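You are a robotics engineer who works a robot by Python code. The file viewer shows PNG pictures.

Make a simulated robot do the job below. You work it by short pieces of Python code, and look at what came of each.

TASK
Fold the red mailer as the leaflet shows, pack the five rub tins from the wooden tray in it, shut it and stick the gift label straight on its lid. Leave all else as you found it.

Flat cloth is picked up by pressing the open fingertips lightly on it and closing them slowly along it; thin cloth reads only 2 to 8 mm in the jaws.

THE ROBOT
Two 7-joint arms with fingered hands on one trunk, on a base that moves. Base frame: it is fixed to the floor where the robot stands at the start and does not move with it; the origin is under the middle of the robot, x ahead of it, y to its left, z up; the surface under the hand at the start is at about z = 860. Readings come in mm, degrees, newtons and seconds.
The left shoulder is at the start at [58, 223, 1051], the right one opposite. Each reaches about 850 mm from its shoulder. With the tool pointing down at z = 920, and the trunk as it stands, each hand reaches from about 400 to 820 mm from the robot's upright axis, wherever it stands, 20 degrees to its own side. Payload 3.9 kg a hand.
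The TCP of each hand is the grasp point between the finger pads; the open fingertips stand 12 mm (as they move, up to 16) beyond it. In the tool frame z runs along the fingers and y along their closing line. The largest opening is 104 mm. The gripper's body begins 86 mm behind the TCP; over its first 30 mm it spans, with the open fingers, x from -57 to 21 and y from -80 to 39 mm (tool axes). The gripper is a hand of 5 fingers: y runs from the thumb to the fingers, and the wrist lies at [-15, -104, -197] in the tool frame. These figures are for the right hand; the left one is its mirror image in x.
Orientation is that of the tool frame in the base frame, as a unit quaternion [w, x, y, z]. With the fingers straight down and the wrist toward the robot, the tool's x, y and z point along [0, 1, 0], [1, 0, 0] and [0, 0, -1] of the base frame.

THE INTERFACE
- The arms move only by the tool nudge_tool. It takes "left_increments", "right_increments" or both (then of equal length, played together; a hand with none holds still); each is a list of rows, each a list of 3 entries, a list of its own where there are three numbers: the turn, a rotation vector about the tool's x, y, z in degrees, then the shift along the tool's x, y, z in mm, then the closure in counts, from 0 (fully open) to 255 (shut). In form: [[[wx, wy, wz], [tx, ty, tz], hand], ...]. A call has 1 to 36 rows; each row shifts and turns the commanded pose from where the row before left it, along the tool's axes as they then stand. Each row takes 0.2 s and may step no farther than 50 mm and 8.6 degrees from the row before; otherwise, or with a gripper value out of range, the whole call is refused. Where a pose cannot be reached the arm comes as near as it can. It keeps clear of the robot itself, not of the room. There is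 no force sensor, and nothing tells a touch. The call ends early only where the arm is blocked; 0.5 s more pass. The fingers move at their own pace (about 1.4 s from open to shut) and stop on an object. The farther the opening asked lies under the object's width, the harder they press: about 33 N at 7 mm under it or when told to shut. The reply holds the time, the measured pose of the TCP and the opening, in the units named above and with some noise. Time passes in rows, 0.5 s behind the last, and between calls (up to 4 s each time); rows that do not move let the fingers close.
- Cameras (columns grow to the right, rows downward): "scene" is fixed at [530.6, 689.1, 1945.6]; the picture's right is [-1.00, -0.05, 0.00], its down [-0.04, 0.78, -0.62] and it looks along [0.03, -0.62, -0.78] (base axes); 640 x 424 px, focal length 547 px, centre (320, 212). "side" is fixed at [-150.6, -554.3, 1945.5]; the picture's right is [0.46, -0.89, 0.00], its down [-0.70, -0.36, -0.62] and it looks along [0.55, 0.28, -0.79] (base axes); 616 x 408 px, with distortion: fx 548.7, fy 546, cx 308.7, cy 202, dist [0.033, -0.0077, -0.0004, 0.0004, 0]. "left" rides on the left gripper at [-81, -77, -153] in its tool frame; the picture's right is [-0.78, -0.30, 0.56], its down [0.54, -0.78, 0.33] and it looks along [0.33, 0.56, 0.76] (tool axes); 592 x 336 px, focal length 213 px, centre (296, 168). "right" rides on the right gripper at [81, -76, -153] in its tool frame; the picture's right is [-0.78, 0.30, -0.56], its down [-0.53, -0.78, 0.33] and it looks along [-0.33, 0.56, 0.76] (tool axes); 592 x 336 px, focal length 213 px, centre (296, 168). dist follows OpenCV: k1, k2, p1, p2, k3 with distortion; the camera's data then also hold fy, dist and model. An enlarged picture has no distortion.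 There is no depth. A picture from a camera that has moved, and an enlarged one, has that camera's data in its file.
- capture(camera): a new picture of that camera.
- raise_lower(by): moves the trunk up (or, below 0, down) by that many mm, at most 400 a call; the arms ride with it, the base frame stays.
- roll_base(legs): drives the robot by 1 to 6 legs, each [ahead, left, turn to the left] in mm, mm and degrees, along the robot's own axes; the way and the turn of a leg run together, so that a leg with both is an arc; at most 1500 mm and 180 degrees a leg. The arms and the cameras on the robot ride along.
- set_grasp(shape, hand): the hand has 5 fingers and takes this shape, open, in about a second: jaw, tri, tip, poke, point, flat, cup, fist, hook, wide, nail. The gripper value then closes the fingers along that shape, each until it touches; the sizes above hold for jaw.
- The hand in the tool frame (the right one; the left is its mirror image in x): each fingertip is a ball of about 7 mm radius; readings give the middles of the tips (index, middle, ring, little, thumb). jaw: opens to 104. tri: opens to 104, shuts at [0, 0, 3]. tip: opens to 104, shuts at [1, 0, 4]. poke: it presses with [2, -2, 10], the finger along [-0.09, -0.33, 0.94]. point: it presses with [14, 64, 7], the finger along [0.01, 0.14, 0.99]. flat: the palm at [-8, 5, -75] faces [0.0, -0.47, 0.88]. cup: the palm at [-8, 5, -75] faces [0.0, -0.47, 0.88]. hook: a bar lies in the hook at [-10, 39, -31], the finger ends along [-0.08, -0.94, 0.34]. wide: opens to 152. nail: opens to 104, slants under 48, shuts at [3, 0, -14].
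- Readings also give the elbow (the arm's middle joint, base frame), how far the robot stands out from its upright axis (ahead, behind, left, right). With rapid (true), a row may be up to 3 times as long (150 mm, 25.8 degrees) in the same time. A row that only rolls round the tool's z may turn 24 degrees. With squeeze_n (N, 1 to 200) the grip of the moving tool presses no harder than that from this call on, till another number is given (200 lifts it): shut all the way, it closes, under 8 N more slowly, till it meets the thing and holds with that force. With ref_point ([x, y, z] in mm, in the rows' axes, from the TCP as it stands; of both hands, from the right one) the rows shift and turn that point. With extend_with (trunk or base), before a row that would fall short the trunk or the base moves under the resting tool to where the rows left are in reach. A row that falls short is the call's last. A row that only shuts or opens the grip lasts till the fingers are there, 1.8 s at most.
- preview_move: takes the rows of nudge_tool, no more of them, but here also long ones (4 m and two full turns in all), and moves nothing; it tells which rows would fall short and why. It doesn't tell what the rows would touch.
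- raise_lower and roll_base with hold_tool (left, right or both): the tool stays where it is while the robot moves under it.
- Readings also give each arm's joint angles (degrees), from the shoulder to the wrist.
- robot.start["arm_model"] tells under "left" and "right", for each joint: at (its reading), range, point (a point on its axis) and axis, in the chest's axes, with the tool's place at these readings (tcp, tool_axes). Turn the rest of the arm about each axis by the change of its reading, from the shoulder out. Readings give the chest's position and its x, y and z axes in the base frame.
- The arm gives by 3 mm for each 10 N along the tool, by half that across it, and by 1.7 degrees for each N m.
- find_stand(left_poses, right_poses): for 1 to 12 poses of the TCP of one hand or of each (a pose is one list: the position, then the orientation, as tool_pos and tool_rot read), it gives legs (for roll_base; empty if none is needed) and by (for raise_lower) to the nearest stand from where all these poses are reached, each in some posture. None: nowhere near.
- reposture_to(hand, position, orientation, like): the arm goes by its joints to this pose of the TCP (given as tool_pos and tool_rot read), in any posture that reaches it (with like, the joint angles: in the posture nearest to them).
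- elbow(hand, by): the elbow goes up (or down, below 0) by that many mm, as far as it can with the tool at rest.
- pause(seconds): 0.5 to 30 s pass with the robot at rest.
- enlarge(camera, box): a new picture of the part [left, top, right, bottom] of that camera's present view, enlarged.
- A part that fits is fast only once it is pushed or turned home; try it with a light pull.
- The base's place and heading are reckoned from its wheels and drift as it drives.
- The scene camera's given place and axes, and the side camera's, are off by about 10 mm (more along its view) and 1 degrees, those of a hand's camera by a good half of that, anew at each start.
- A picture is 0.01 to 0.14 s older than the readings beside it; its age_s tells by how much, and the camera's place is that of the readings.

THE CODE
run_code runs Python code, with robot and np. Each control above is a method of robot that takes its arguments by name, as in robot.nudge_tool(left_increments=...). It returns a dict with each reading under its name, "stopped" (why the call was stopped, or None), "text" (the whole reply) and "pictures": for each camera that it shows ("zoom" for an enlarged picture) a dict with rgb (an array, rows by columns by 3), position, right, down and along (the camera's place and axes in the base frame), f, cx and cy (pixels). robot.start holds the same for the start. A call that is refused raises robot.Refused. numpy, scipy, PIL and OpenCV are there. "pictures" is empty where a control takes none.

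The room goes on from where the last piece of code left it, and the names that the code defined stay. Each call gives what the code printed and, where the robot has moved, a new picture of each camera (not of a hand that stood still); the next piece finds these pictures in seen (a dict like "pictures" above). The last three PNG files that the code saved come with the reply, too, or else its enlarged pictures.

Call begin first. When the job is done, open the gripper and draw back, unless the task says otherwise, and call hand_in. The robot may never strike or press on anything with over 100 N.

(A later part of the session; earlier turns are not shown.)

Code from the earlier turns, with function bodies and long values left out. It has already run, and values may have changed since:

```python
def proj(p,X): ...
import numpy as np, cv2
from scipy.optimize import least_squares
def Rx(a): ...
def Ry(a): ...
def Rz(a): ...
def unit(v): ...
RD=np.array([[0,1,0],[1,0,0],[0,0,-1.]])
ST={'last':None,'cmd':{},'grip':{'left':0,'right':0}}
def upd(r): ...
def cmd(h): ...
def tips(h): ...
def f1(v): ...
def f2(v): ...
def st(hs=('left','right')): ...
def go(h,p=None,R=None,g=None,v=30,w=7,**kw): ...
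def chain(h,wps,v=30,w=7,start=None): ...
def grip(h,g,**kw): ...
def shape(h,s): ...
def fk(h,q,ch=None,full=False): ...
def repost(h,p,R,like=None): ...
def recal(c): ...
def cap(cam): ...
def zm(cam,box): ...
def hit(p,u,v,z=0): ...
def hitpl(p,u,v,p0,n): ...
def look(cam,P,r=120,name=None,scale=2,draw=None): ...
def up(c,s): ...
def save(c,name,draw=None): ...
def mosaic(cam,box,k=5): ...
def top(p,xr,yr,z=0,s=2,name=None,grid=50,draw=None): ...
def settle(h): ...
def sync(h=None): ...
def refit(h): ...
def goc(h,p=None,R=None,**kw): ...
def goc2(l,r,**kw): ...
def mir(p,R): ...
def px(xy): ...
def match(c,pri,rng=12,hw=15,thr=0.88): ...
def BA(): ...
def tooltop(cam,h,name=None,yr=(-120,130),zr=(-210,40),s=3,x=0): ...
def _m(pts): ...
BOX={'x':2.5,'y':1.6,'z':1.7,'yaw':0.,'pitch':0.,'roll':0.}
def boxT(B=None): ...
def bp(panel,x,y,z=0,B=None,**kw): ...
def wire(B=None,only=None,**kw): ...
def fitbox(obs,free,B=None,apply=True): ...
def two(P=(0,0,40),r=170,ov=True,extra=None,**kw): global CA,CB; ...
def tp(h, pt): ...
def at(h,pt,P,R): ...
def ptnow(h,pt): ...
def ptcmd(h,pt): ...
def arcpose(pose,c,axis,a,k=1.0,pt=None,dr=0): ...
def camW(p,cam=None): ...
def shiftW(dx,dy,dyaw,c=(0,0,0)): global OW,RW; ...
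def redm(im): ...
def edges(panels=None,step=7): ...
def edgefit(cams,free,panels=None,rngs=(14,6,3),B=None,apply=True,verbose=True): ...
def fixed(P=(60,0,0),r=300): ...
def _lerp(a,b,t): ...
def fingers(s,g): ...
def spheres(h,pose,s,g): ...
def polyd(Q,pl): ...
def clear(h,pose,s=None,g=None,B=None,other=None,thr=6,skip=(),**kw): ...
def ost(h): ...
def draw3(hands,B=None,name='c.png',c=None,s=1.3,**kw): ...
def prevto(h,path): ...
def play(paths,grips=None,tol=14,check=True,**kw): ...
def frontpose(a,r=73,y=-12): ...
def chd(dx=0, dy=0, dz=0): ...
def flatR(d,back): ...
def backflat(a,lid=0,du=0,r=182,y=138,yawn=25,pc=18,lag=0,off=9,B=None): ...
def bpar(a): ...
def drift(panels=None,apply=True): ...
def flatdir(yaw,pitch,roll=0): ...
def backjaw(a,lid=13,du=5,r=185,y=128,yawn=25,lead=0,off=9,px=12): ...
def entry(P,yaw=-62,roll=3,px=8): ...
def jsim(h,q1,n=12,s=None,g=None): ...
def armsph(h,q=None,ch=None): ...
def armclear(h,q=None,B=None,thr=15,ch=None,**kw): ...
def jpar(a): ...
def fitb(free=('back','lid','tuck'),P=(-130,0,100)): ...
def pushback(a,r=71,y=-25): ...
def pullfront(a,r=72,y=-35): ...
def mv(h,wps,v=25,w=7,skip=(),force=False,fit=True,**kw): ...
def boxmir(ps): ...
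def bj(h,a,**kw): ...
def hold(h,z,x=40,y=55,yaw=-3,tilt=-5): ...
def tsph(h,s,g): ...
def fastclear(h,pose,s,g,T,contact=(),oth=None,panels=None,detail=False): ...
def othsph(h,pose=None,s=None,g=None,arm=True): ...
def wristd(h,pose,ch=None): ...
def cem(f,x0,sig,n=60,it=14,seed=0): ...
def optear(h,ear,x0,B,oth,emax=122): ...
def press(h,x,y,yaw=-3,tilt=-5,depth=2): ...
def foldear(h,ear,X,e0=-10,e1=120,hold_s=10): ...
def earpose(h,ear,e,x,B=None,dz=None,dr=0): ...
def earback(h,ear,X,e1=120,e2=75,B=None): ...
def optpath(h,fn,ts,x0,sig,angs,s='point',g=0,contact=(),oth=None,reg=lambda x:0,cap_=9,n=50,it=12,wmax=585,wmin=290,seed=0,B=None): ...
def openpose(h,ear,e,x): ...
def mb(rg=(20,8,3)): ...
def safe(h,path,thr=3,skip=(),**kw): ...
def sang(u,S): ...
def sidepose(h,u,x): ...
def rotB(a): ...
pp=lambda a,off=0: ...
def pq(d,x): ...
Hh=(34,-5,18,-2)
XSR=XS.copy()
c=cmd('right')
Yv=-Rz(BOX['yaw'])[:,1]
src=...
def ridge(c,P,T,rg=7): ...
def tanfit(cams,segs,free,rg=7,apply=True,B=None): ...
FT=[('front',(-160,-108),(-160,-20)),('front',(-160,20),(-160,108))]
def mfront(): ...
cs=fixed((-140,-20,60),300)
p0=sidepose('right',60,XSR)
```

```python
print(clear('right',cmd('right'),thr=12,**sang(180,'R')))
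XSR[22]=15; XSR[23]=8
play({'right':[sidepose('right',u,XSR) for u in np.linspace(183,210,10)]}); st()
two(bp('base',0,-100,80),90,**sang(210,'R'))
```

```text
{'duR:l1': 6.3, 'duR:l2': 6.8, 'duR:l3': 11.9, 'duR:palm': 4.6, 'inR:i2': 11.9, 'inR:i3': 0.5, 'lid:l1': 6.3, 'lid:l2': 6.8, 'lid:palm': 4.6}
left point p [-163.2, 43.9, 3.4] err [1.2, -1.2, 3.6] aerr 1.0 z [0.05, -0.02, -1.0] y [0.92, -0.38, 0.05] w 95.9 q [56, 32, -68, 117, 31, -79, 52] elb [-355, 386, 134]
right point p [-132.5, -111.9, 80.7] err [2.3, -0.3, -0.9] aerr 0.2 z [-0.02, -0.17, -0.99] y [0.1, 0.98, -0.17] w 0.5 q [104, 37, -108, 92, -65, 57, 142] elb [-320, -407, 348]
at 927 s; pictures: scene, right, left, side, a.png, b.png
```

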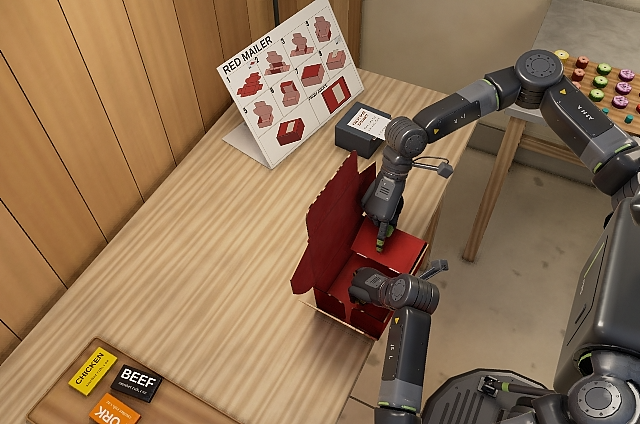

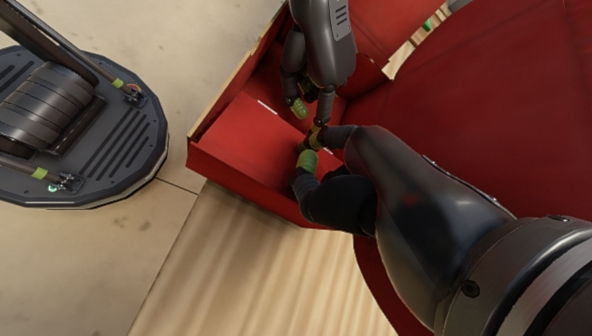

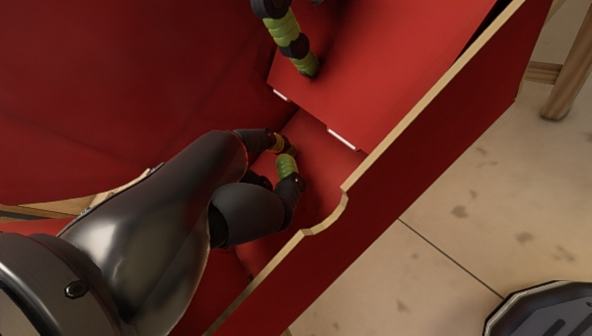

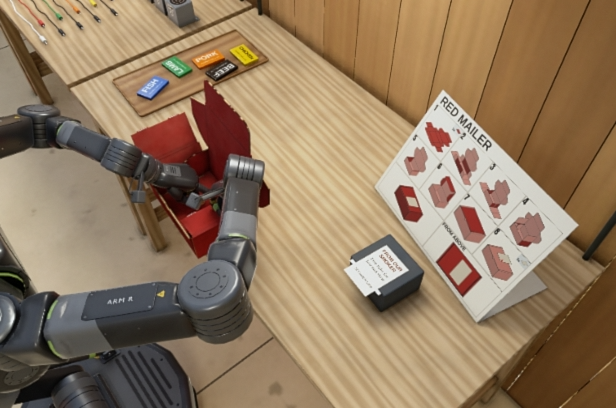

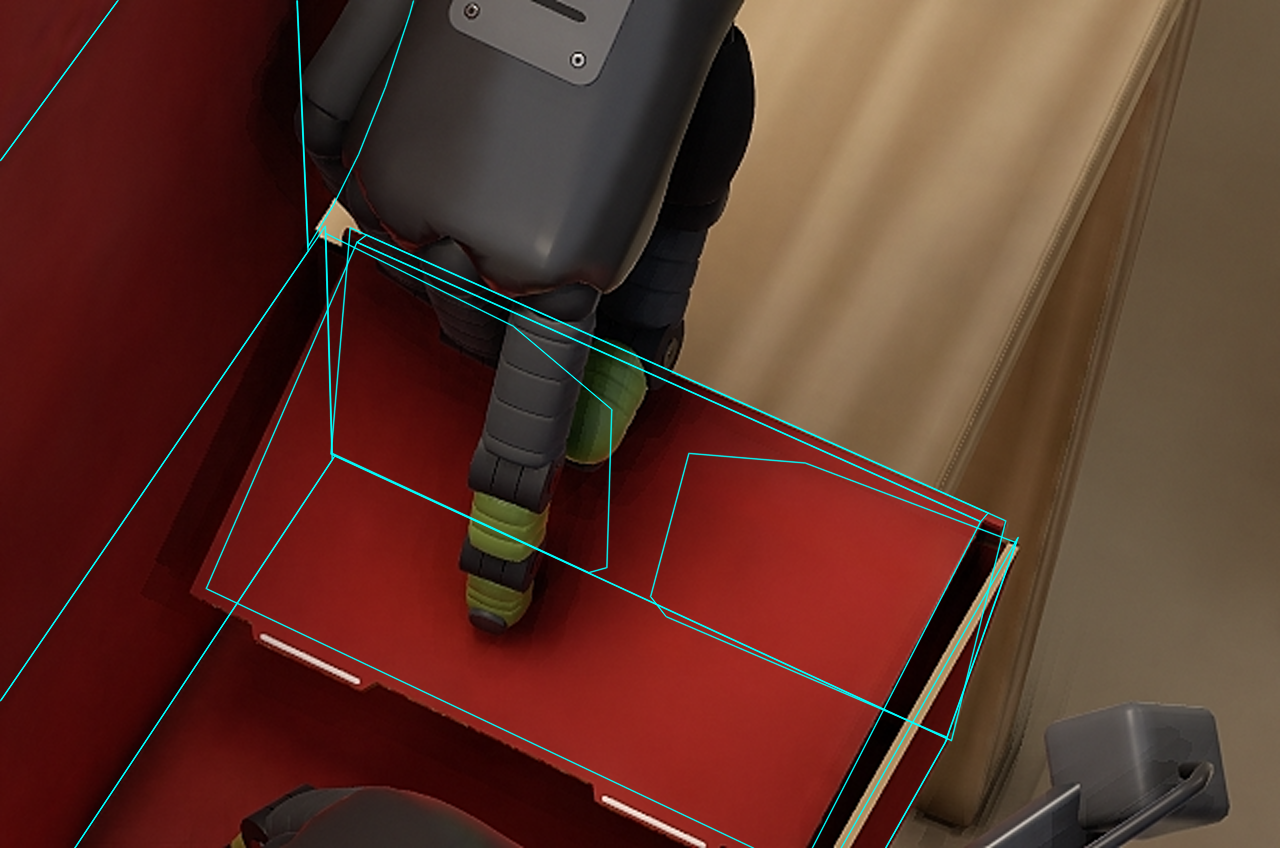

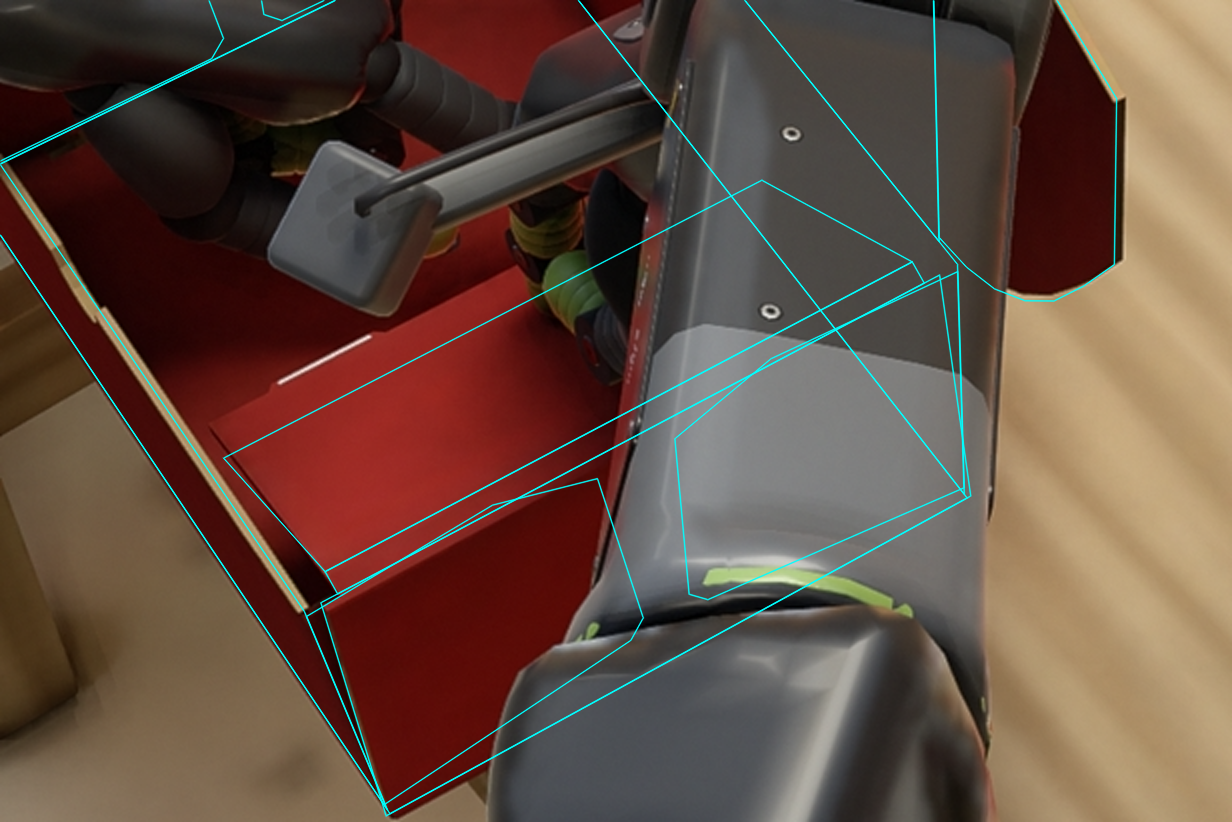

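```python
upd(robot.pause(seconds=6))
c=cmd('right'); Yv=-Rz(BOX['yaw'])[:,1]
play({'right':chain('right',[(c[0]+Yv*4+[0,0,20],c[1]),(c[0]+Yv*15+[0,0,50],c[1]),(c[0]+Yv*40+[0,0,85],Rz(84)@Ry(-10)@RD),(c[0]+Yv*130+[-20,0,95],Rz(84)@Ry(-30)@RD)],v=8)}); refit('right')
BOX.update(outR=68,spR=38,inR=38)
two(bp('base',0,-110,80),100)
```

```text
at 938 s; pictures: scene, right, side, a.png, b.png
```

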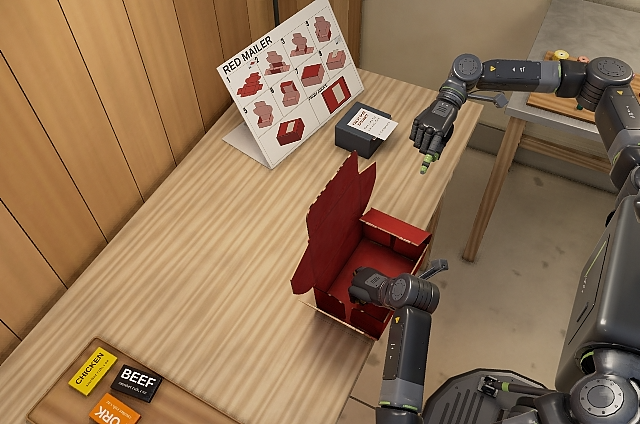

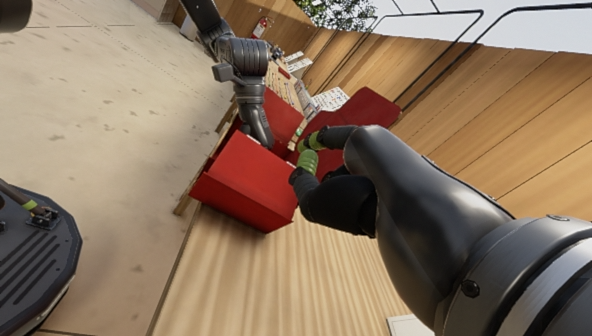

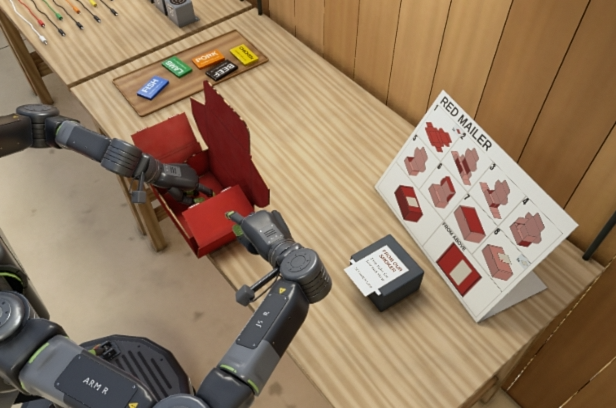

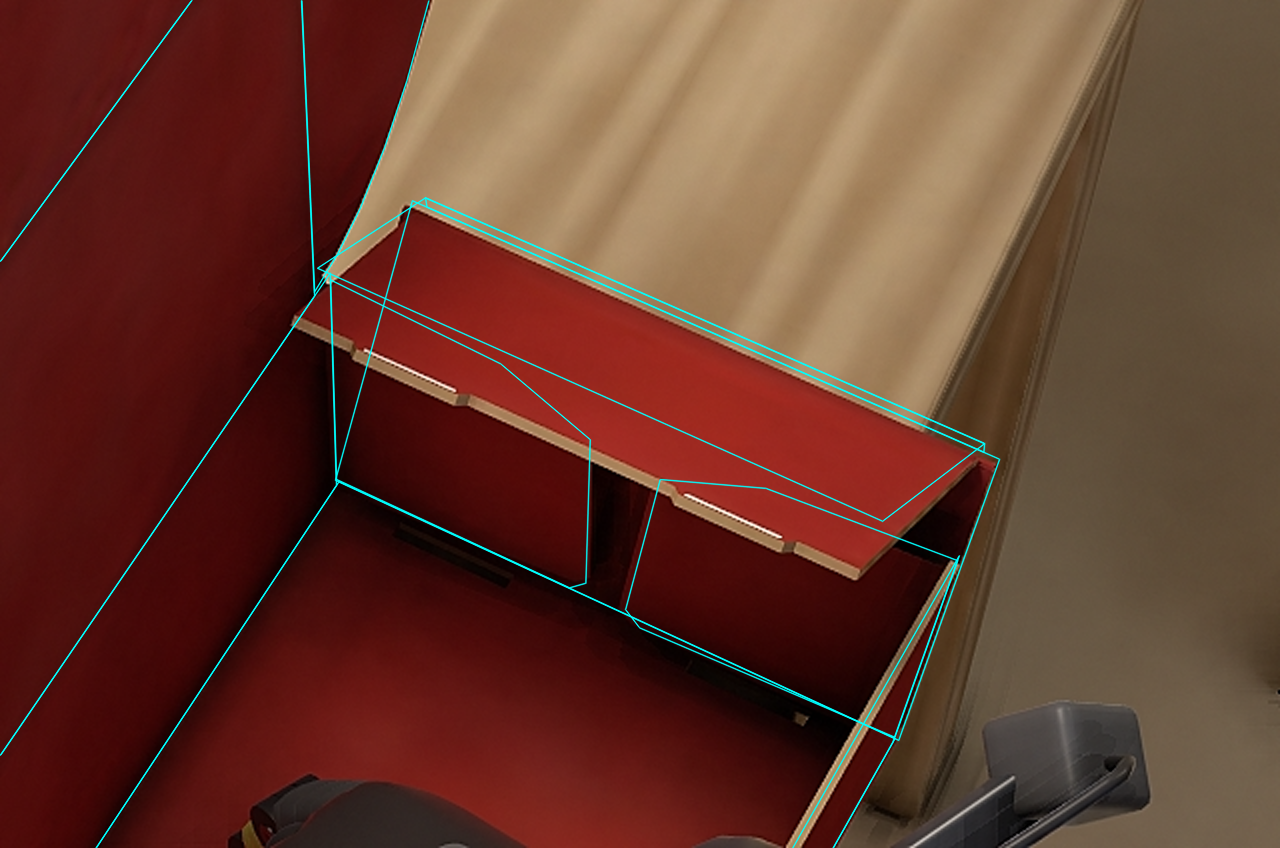

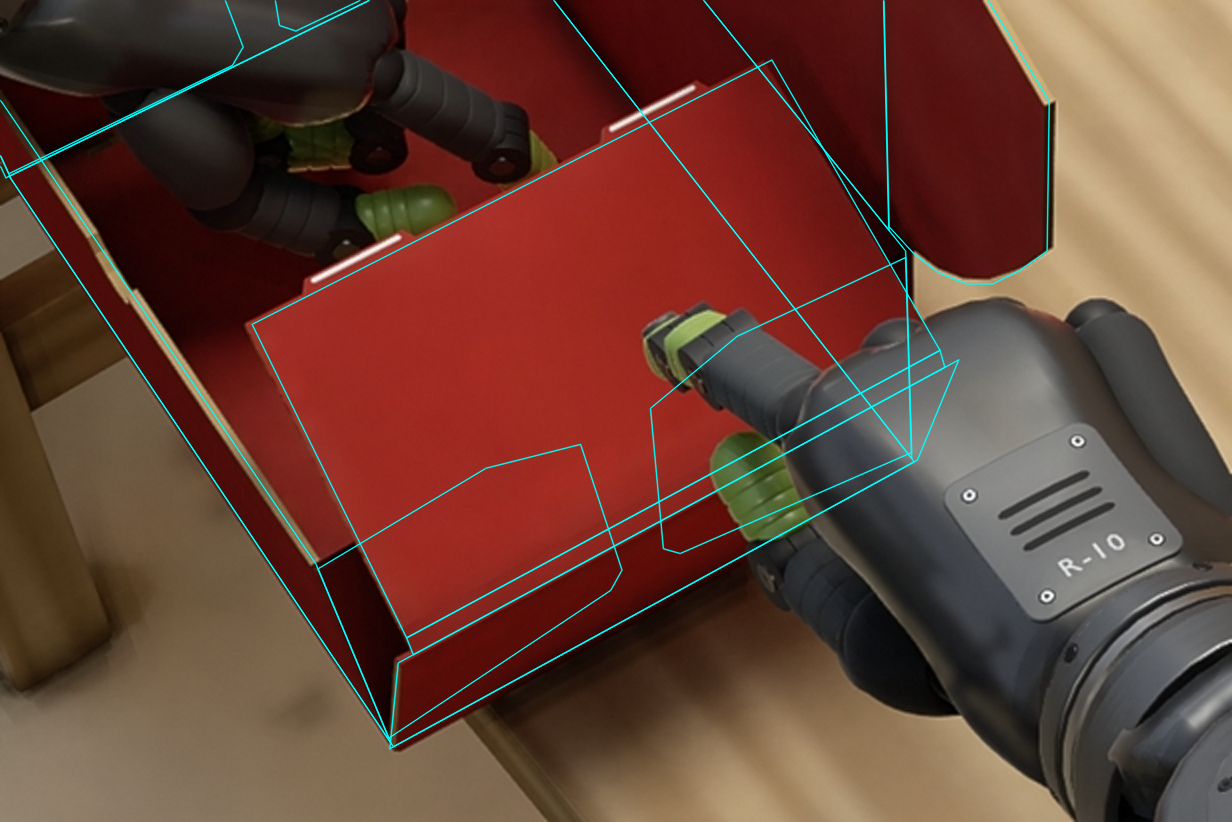

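```python
fitbox([(CA,'inR',(-70.5,-285),(858,574)),(CA,'inR',(70.5,-285),(294,320)),(CA,'outR',(-77.5,-197.5),(997,462)),(CB,'inR',(-70.5,-285),(248,327)),(CB,'outR',(-77.5,-197.5),(397,660)),(CA,'inR',(-73.5,-203),(977,464))],['outR','spR','inR'])
src='''
def jawtips(g): t=g/255; return np.array([6,59-52*t,3+t]),np.array([0,-60+52*t,2+t])
def rollpose(h,o,th,rt=50,rf=50,xc=-5,et=0,ef=0,f=0.55,lean=0):
    """thumb on the outer panel (angle o), fingers on the inner one (th over); et/ef: extra gap"""
    S='L' if h=='left' else 'R'; s=1 if h=='left' else -1; sp=min(th*f,90) if th<=180 else th/2; A={'out'+S:o,'sp'+S:sp,'in'+S:th-sp}
    T=bp('out'+S,xc,s*(197.5-rt),-8.4-et,**A); F=bp('in'+S,xc,s*(203+rf),-8.4-ef,**A)
    d=np.linalg.norm(F-T); g=np.clip((119-d)/104*255,0,255); y=(F-T)/d; X=boxT()['base'][0][:,0]*s
    R=np.stack([X,y,np.cross(X,y)],1)@Rx(lean)
    return at(h,jawtips(g)[1],T,R),g,A
'''
open('lib11.py','a').write(src); exec(src)
for o,th in [(68,85),(80,90),(90,100),(90,120),(90,140),(90,160),(90,170),(90,180)]:
    ps,g,A=rollpose('right',o,th,52,52); print(o,th,f1(ps[0]),f2(ps[1][:,2]),f2(ps[1][:,1]),round(g),round(np.linalg.det(ps[1]),2),clear('right',ps,'jaw',g,other=ost('left'),thr=4,**A))
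```

```text
{'outR': 68.4, 'spR': 90.0, 'inR': -8.6} res [0.6, 0.9, 0.6, 1.2, 0.2, 0.4]
68 85 [-159.0, -110.6, 74.3] [0.07, 0.93, -0.35] [0.02, 0.35, 0.94] 62 1.0 {'inR:i3': -1.9, 'inR:m3': -2.1, 'inR:r3': 1.6, 'outR:t3': -1.5, 'table:wr': -1.1}
80 90 [-157.9, -94.5, 71.8] [0.06, 0.81, -0.58] [0.04, 0.58, 0.82] 69 1.0 {'inR:i3': -1.9, 'inR:m3': -2.1, 'inR:r3': 1.4, 'outR:t3': -1.5}
90 100 [-157.0, -81.8, 64.2] [0.04, 0.64, -0.77] [0.05, 0.77, 0.64] 83 1.0 {'inR:i2': 3.7, 'inR:i3': -1.9, 'inR:m3': -2.1, 'inR:r3': 1.2, 'outR:t3': -1.5}
90 120 [-157.1, -83.0, 55.0] [0.03, 0.49, -0.87] [0.06, 0.87, 0.49] 115 1.0 {'inR:i2': 2.2, 'inR:i3': -1.9, 'inR:m3': -2.1, 'inR:r3': 0.6, 'outR:t3': -1.5}
90 140 [-157.4, -87.1, 46.9] [0.02, 0.33, -0.94] [0.07, 0.94, 0.33] 152 1.0 {'inR:i2': 0.9, 'inR:i3': -1.8, 'inR:m3': -2.1, 'inR:r3': -0.0, 'outR:t3': -1.5}
90 160 [-157.8, -93.7, 40.8] [0.01, 0.15, -0.99] [0.07, 0.99, 0.15] 194 1.0 {'inR:i2': -0.3, 'inR:i3': -1.7, 'inR:l3': 2.9, 'inR:m3': -2.2, 'inR:r3': -0.7, 'outR:t3': -1.5}
90 170 [-158.1, -97.6, 38.9] [0.01, 0.07, -1.0] [0.07, 0.99, 0.07] 215 1.0 {'inR:i2': -1.0, 'inR:i3': -1.6, 'inR:l3': 1.7, 'inR:m3': -2.3, 'inR:r3': -1.0, 'outR:t3': -1.5}
90 180 [-158.4, -101.8, 37.8] [-0.0, -0.0, -1.0] [0.07, 1.0, -0.0] 237 1.0 {'beR:l3': 4.0, 'beR:m3': -0.2, 'beR:r3': 1.5, 'feR:i2': -0.7, 'feR:i3': -0.3, 'inR:i1': 3.6, 'inR:i2': -1.8, 'inR:i3': -1.5, 'inR:l3': 0.3, 'inR:m3': -2.4, 'inR:r3': -1.4, 'outR:t3': -1.5}
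at 938 s; pictures: none, as the robot has not moved
```

```python
BOX.update(outR=68.4,spR=82,inR=0)
shape('right','jaw')
RP=lambda h,th,**k: rollpose(h,90,th,**dict(dict(rt=np.interp(th,[90,160],[50,55]),rf=55,xc=-5,f=1.0,et=0.5),**k))
ps,g,A=RP('right',90); Yv=-Rz(BOX['yaw'])[:,1]
grip('right',int(g),squeeze_n=25)
wps=[(ps[0]+Yv*80+[0,0,90],ps[1]),(ps[0]+Yv*52+[0,0,42],ps[1])]
print(g,safe('right',chain('right',wps,v=8,w=4),thr=8))
TH=np.arange(94,141,4.); P_=[RP('right',t) for t in TH]
print(prevto('right',chain('right',wps+[ps])+[RP('right',t)[0] for t in range(100,181,10)]))
mv('right',wps)
look('side',bp('base',0,-110,80),100,'c.png',draw=wire())
go('right',*ps,v=5)
play({'right':[p[0] for p in P_]},{'right':[p[1] for p in P_]}); st()
BOX.update(P_[-1][2])
two(bp('base',0,-100,50),90)
```

```text
69.38361098681304 {}
every row is in reach
left point p [-163.2, 43.6, 3.6] err [1.3, -1.5, 3.8] aerr 1.0 z [0.05, -0.02, -1.0] y [0.92, -0.38, 0.05] w 96.0 q [57, 33, -69, 117, 31, -78, 53] elb [-354, 382, 137]
right jaw p [-157.8, -86.2, 46.2] err [-0.6, -0.6, 1.0] aerr 0.1 z [0.02, 0.3, -0.95] y [0.07, 0.95, 0.3] w 47.5 q [94, 48, -109, 97, -38, 36, 109] elb [-355, -453, 298]
at 950 s; pictures: scene, right, side, c.png, a.png, b.png
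```

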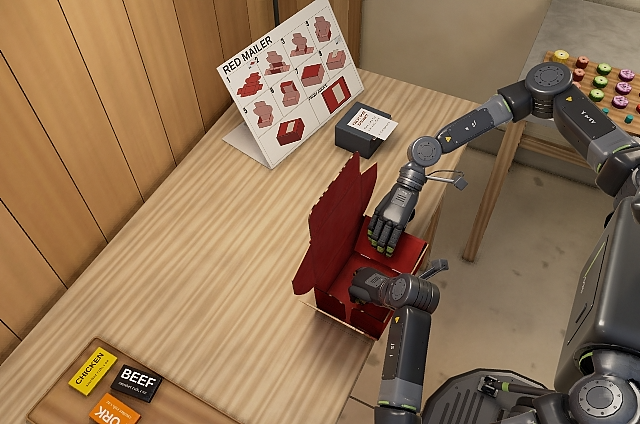

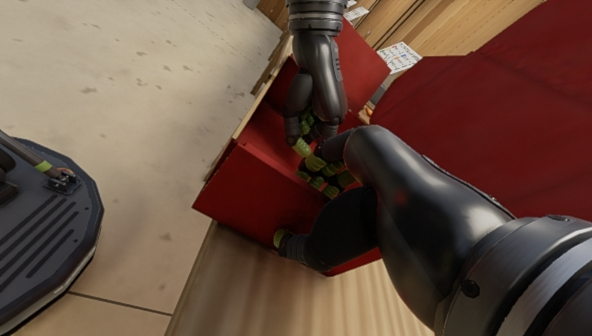

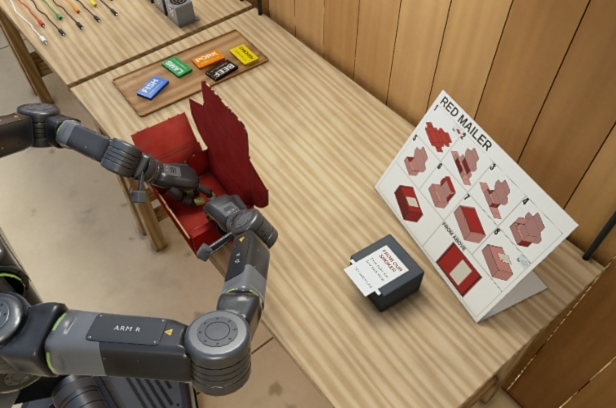

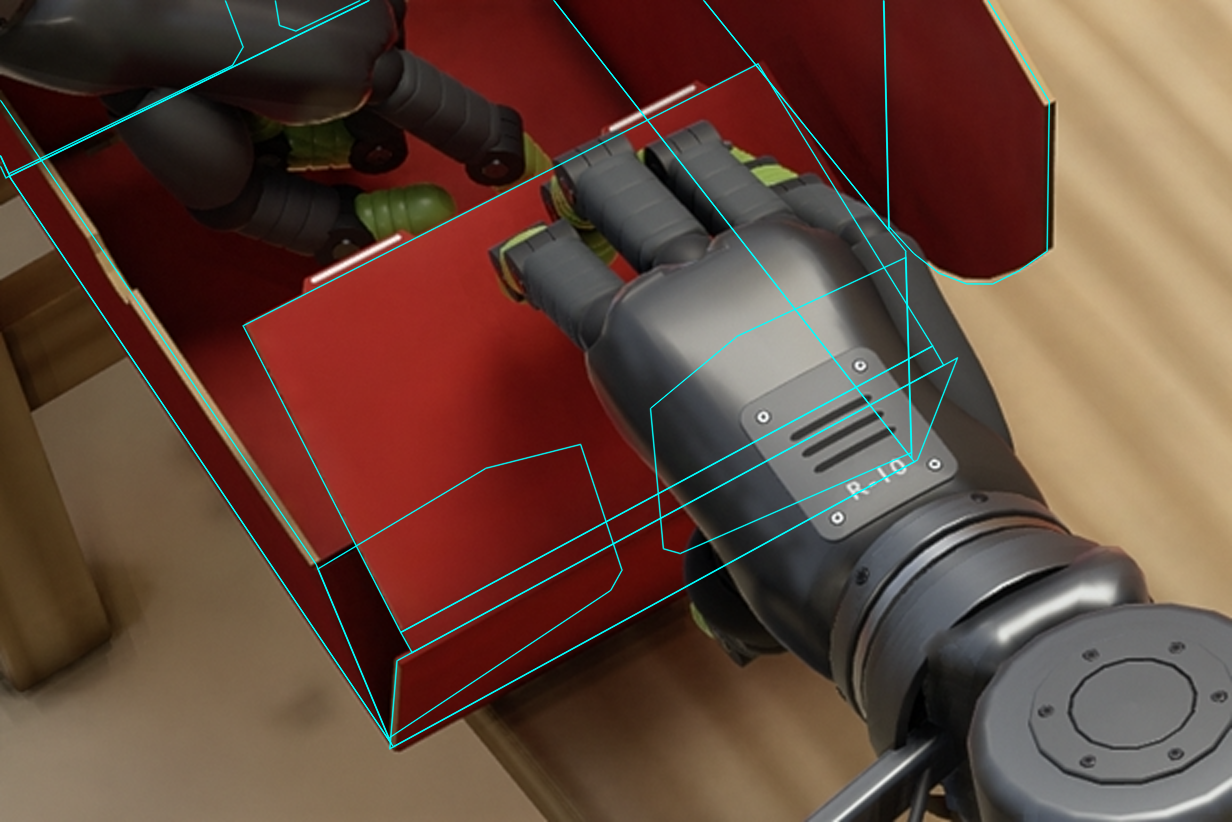

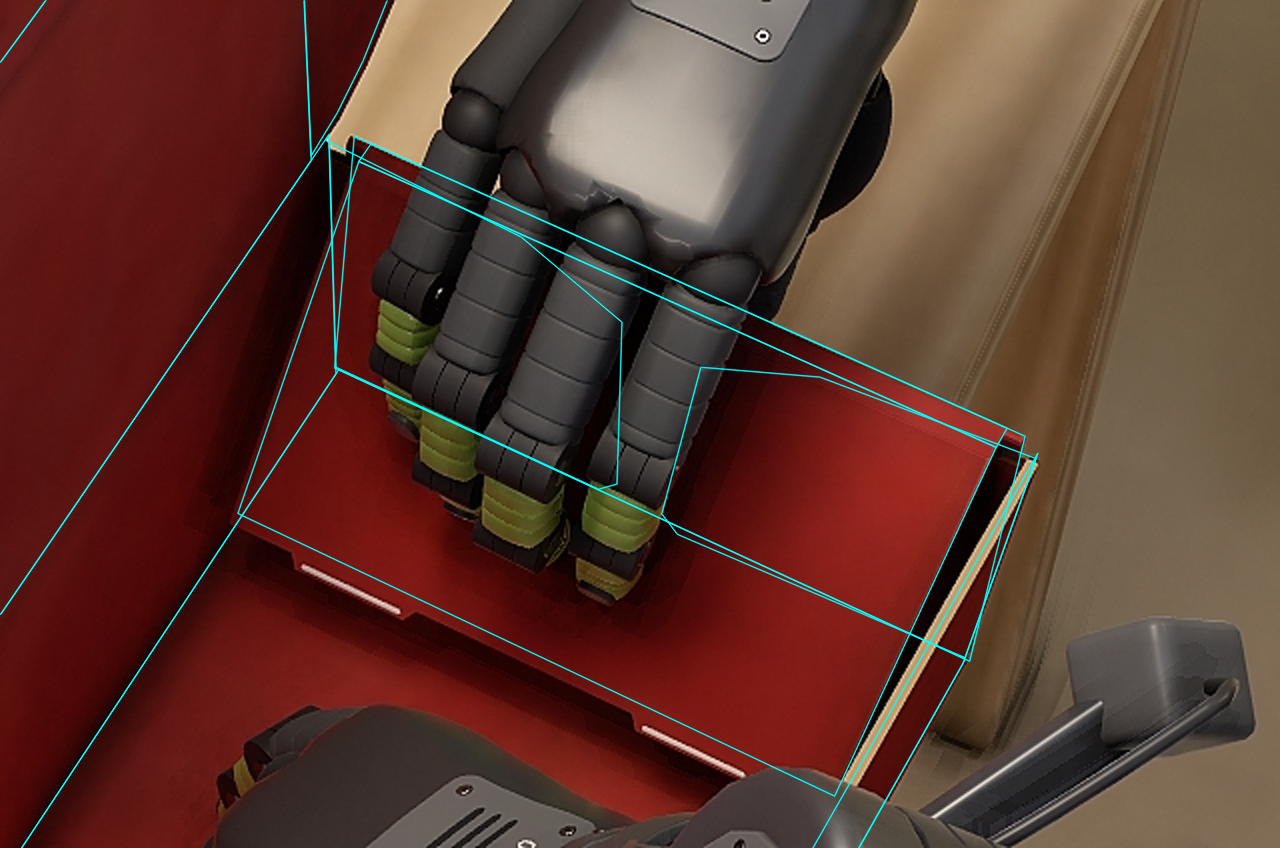

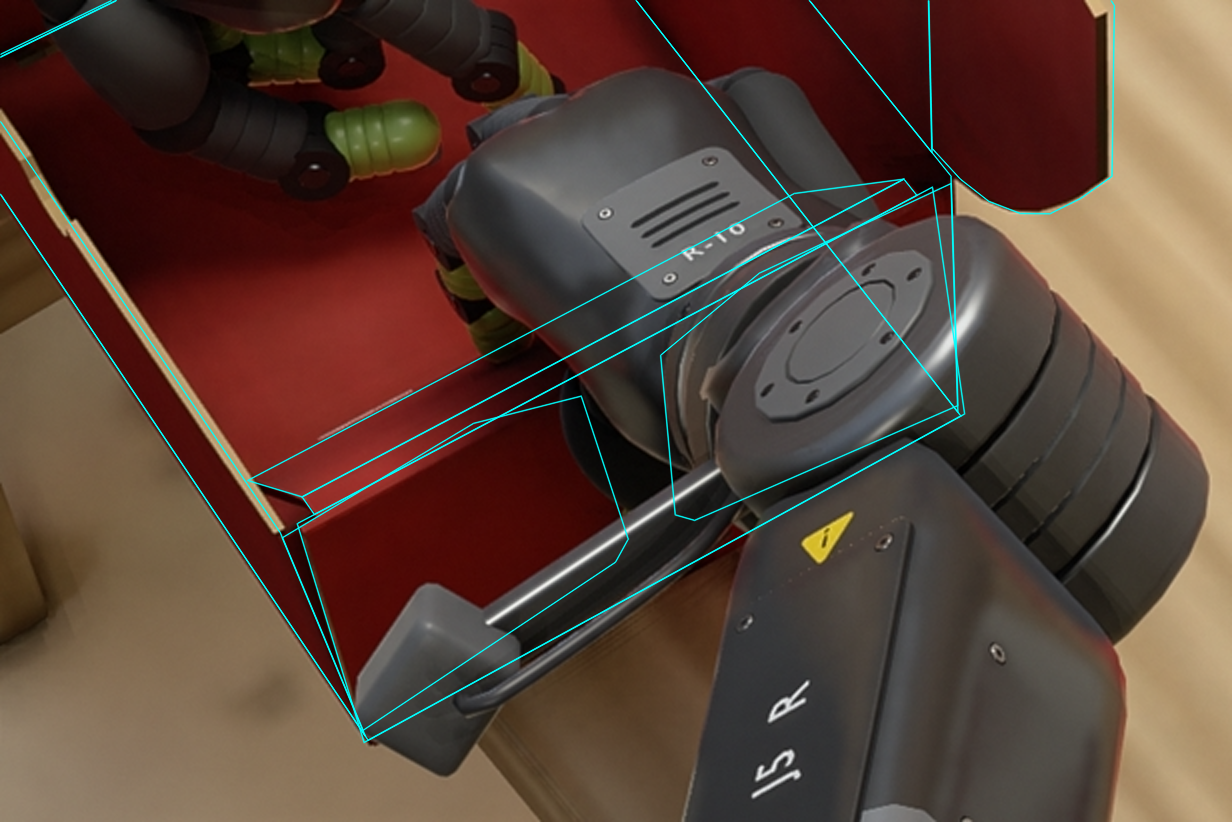

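```python
P_=[RP('right',t) for t in np.arange(142,167,4.)]
play({'right':[p[0] for p in P_]},{'right':[p[1] for p in P_]}); st()
BOX.update(P_[-1][2])
look('scene',bp('base',0,-100,40),70,'a.png'); look('left',bp('base',40,-100,10),60,'b.png'); look('right',bp('base',-50,-110,40),80,'c.png')
```

```text
left point p [-162.8, 44.8, 4.4] err [1.7, -0.2, 4.6] aerr 1.0 z [0.05, -0.02, -1.0] y [0.93, -0.37, 0.05] w 0.1 q [57, 33, -69, 117, 31, -78, 53] elb [-354, 386, 137]
right jaw p [-157.8, -92.6, 39.2] err [0.2, 3.2, 2.6] aerr 0.6 z [0.01, 0.11, -0.99] y [0.07, 0.99, 0.11] w 23.3 q [103, 43, -118, 98, -46, 37, 121] elb [-336, -431, 334]
at 952 s; pictures: scene, right, left, side, a.png, b.png, c.png
```

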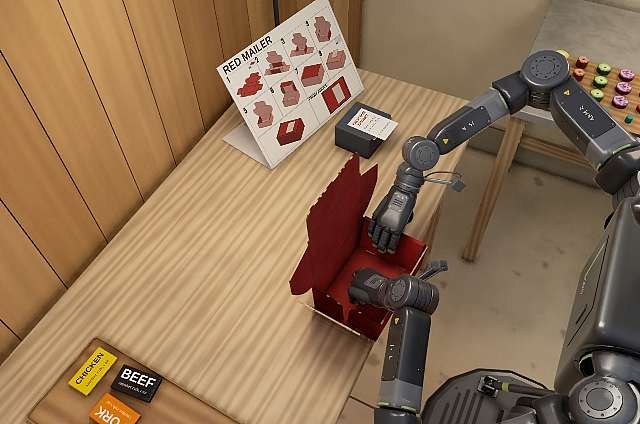

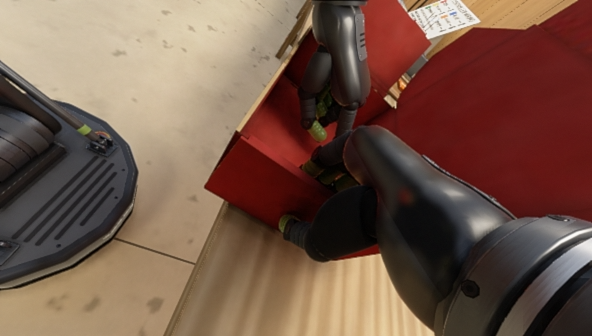

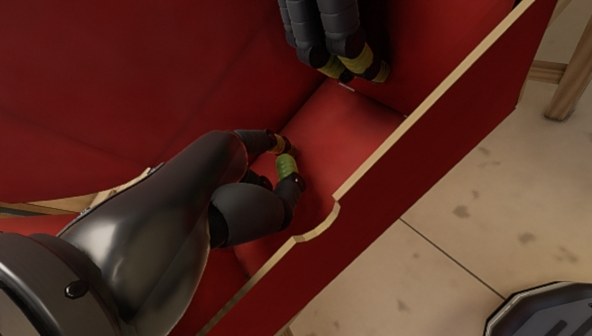

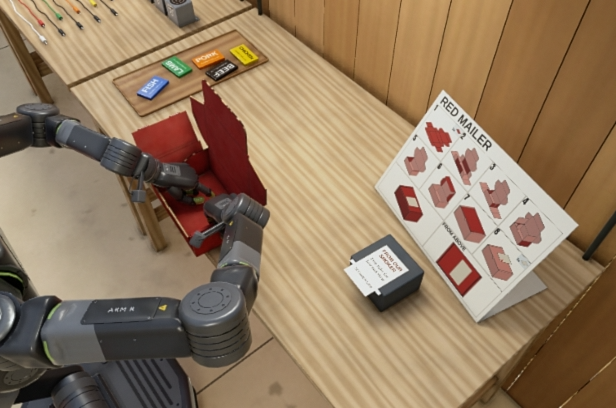

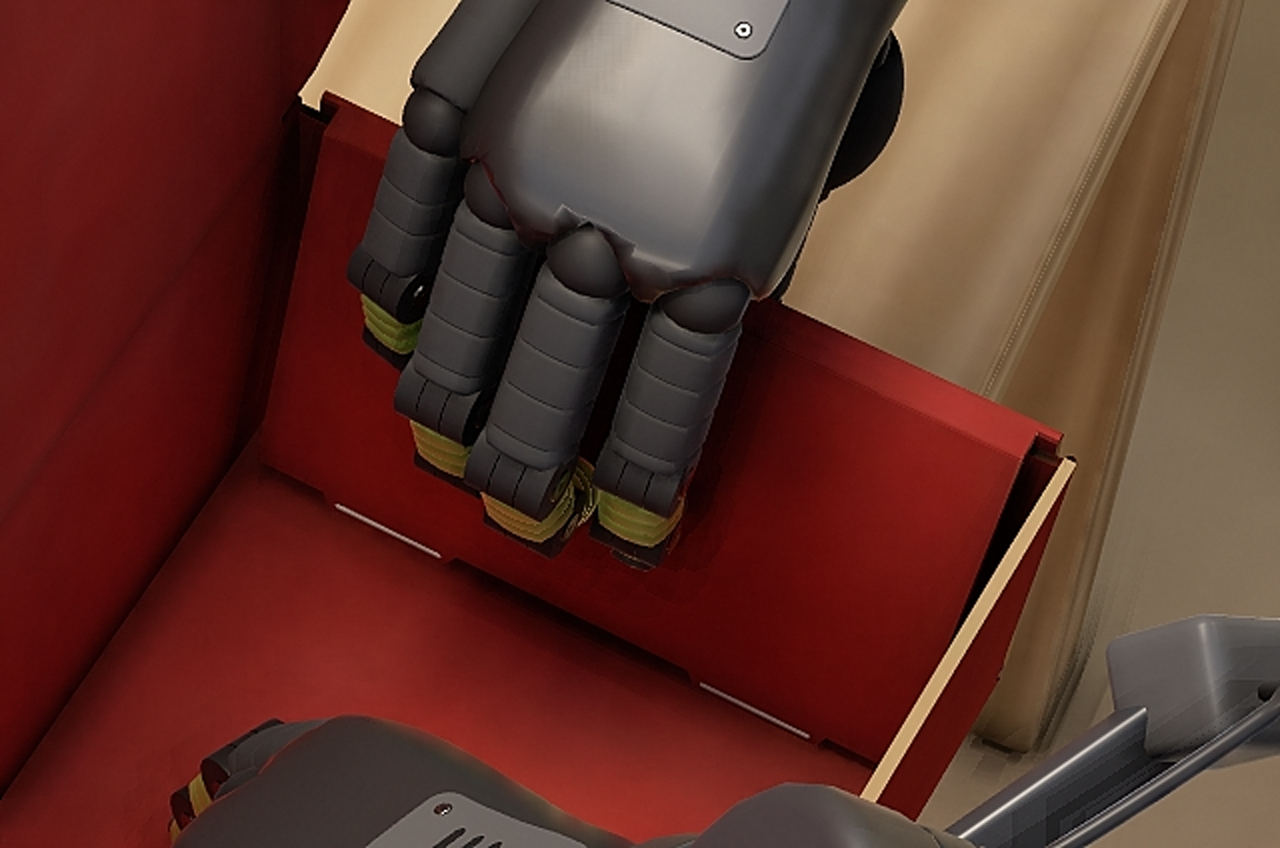

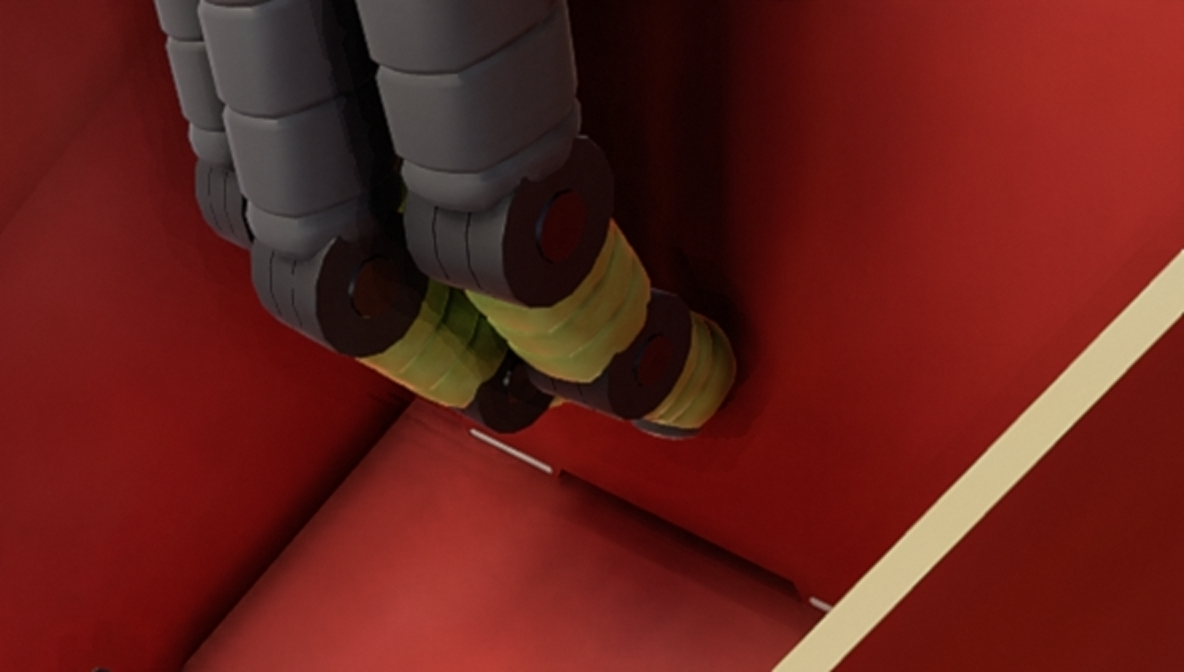

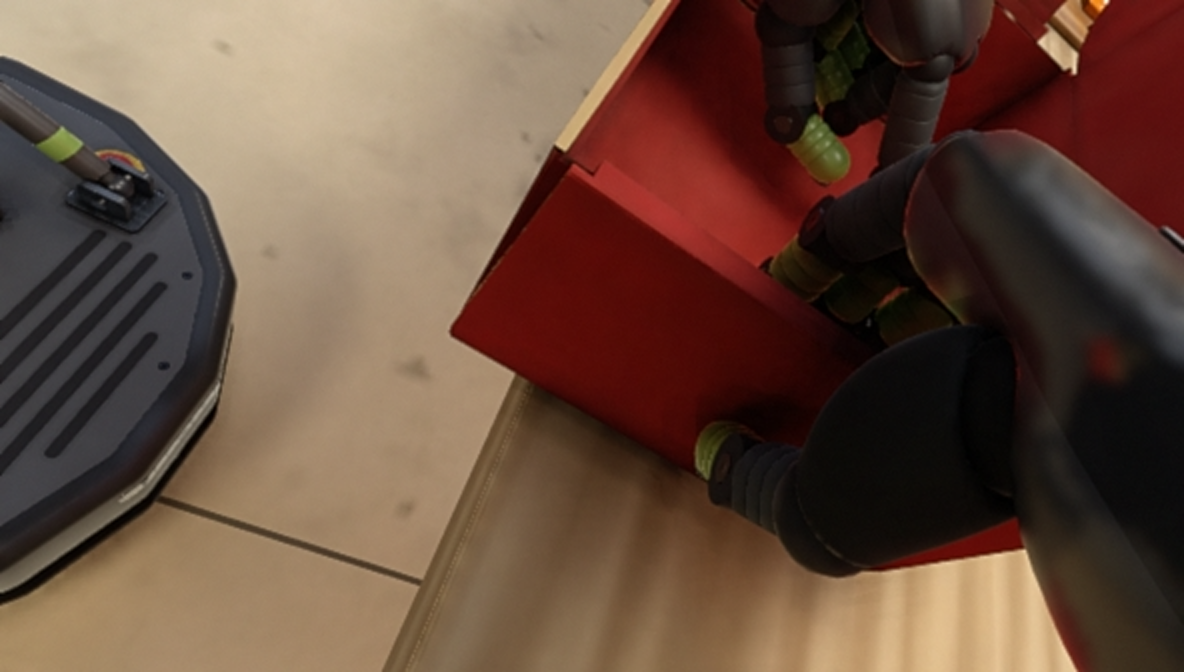

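```python
print(ST['grip'],ST['last']['right_fingertips'])
cs=fixed((-140,-20,60),300)
edgefit(cs,['x','y','yaw','back'],panels=['back','tuck','duL','duR','base','outR'],rngs=(10,5,3),verbose=2)
mfront()
R,t=boxT()['base']; print((tips('right')-t)@R)
two(bp('base',0,-100,50),90)
```

```text
{'left': 0, 'right': np.float64(203.40394244271468)} [[6.5, 19.1, 3.7], [-10.5, 19.2, 3.5], [-27.0, 20.3, 0.5], [-43.5, 17.6, -11.7], [1.4, -15.9, 2.6]]
{'x': -144.42, 'y': 11.39, 'yaw': -4.99, 'back': 86.88} n [118, 120] med res 0.78 {'back': 6, 'base': 37, 'duL': 55, 'duR': 46, 'outR': 15, 'tuck': 79}
{'front': 86.8} [28, 33] res 0.08
[[ -11.08313061  -85.49554044   35.95226962]
 [   5.91460152  -85.17623381   36.1108433 ]
 [  22.4113626   -84.17943357   39.1642452 ]
 [  39.00265486  -87.97485918   50.94150148]
 [  -5.49508764 -120.32681013   33.16364498]]
at 952 s; pictures: a.png, b.png
```

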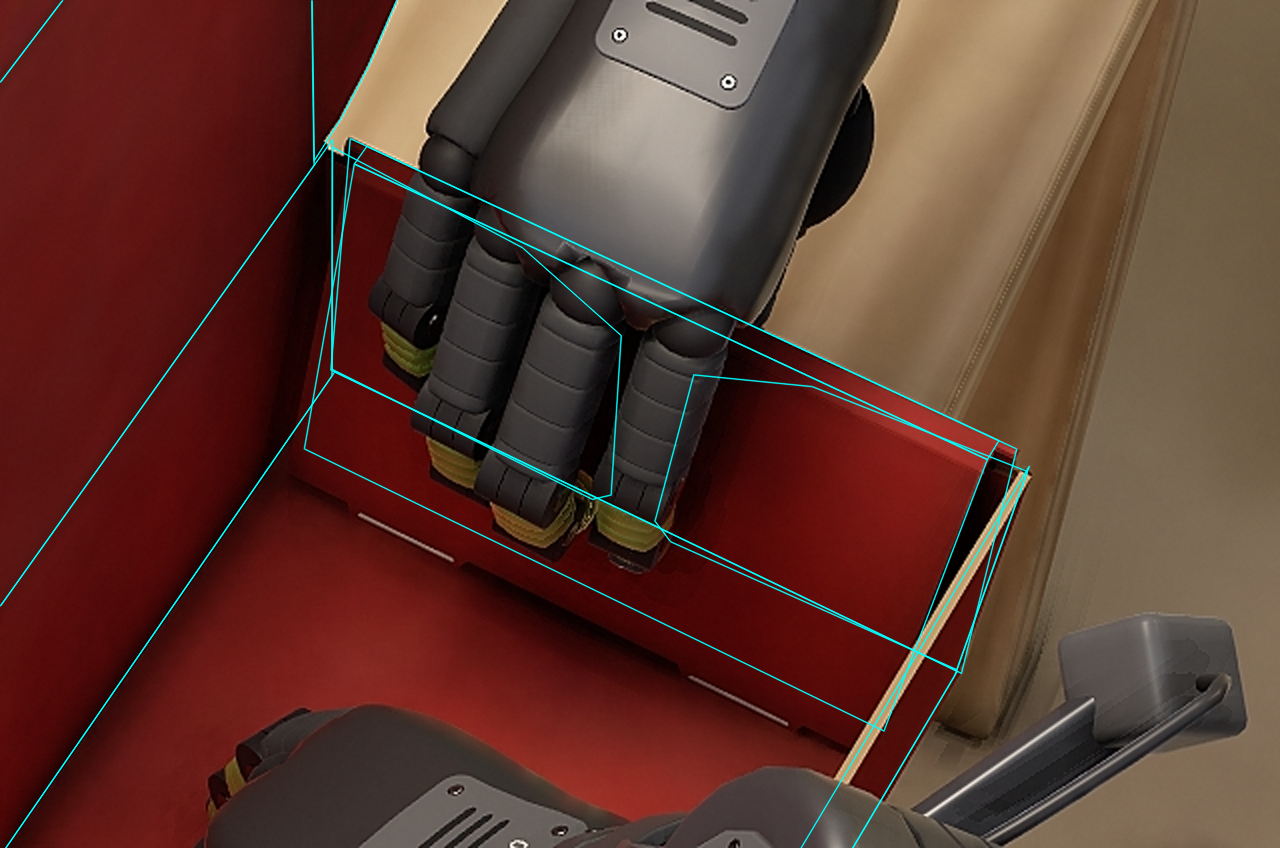

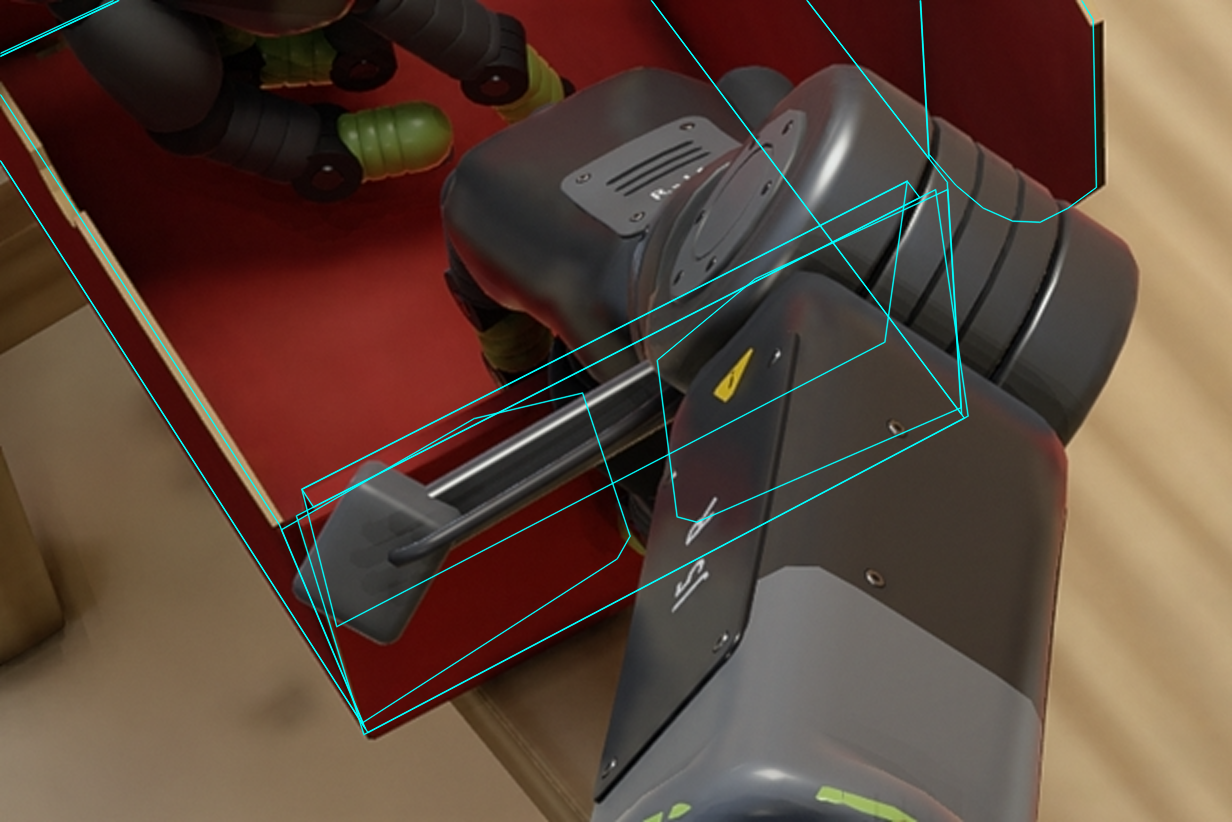

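```python
for th in [169,173]:
    ps,g,A=RP('right',th,et=1.5); play({'right':[ps,ps]},{'right':g}); st('right'); R,t=boxT()['base']; print(round(g),ST['last']['right_fingertips'],f1(((tips('right')-t)@R)[:,1]))
    look('scene',bp('base',0,-100,40),70,'a.png' if th==169 else 'b.png')
look('left',bp('base',40,-100,10),60,'c.png')
```

```text
right jaw p [-156.4, -92.1, 39.0] err [2.1, 0.5, 2.9] aerr 0.5 z [0.01, 0.08, -1.0] y [0.09, 0.99, 0.08] w 22.6 q [105, 41, -120, 99, -47, 35, 125] elb [-334, -425, 342]
208 [[5.9, 17.4, 3.4], [-10.9, 18.0, 3.2], [-27.8, 18.0, -0.5], [-43.5, 17.6, -11.7], [-0.5, -17.1, 2.9]] [-86.5, -86.0, -86.5, -87.9, -121.0]
right jaw p [-156.7, -92.6, 38.9] err [1.9, 1.8, 3.4] aerr 0.6 z [0.0, 0.06, -1.0] y [0.08, 0.99, 0.06] w 20.6 q [106, 40, -121, 98, -48, 36, 125] elb [-333, -419, 346]
217 [[4.8, 16.2, 3.4], [-11.1, 16.8, 1.9], [-27.1, 17.0, -0.8], [-42.9, 15.1, -12.1], [-0.5, -16.2, 1.4]] [-88.3, -87.7, -87.7, -90.2, -120.8]
at 954 s; pictures: scene, right, side, a.png, b.png, c.png
```

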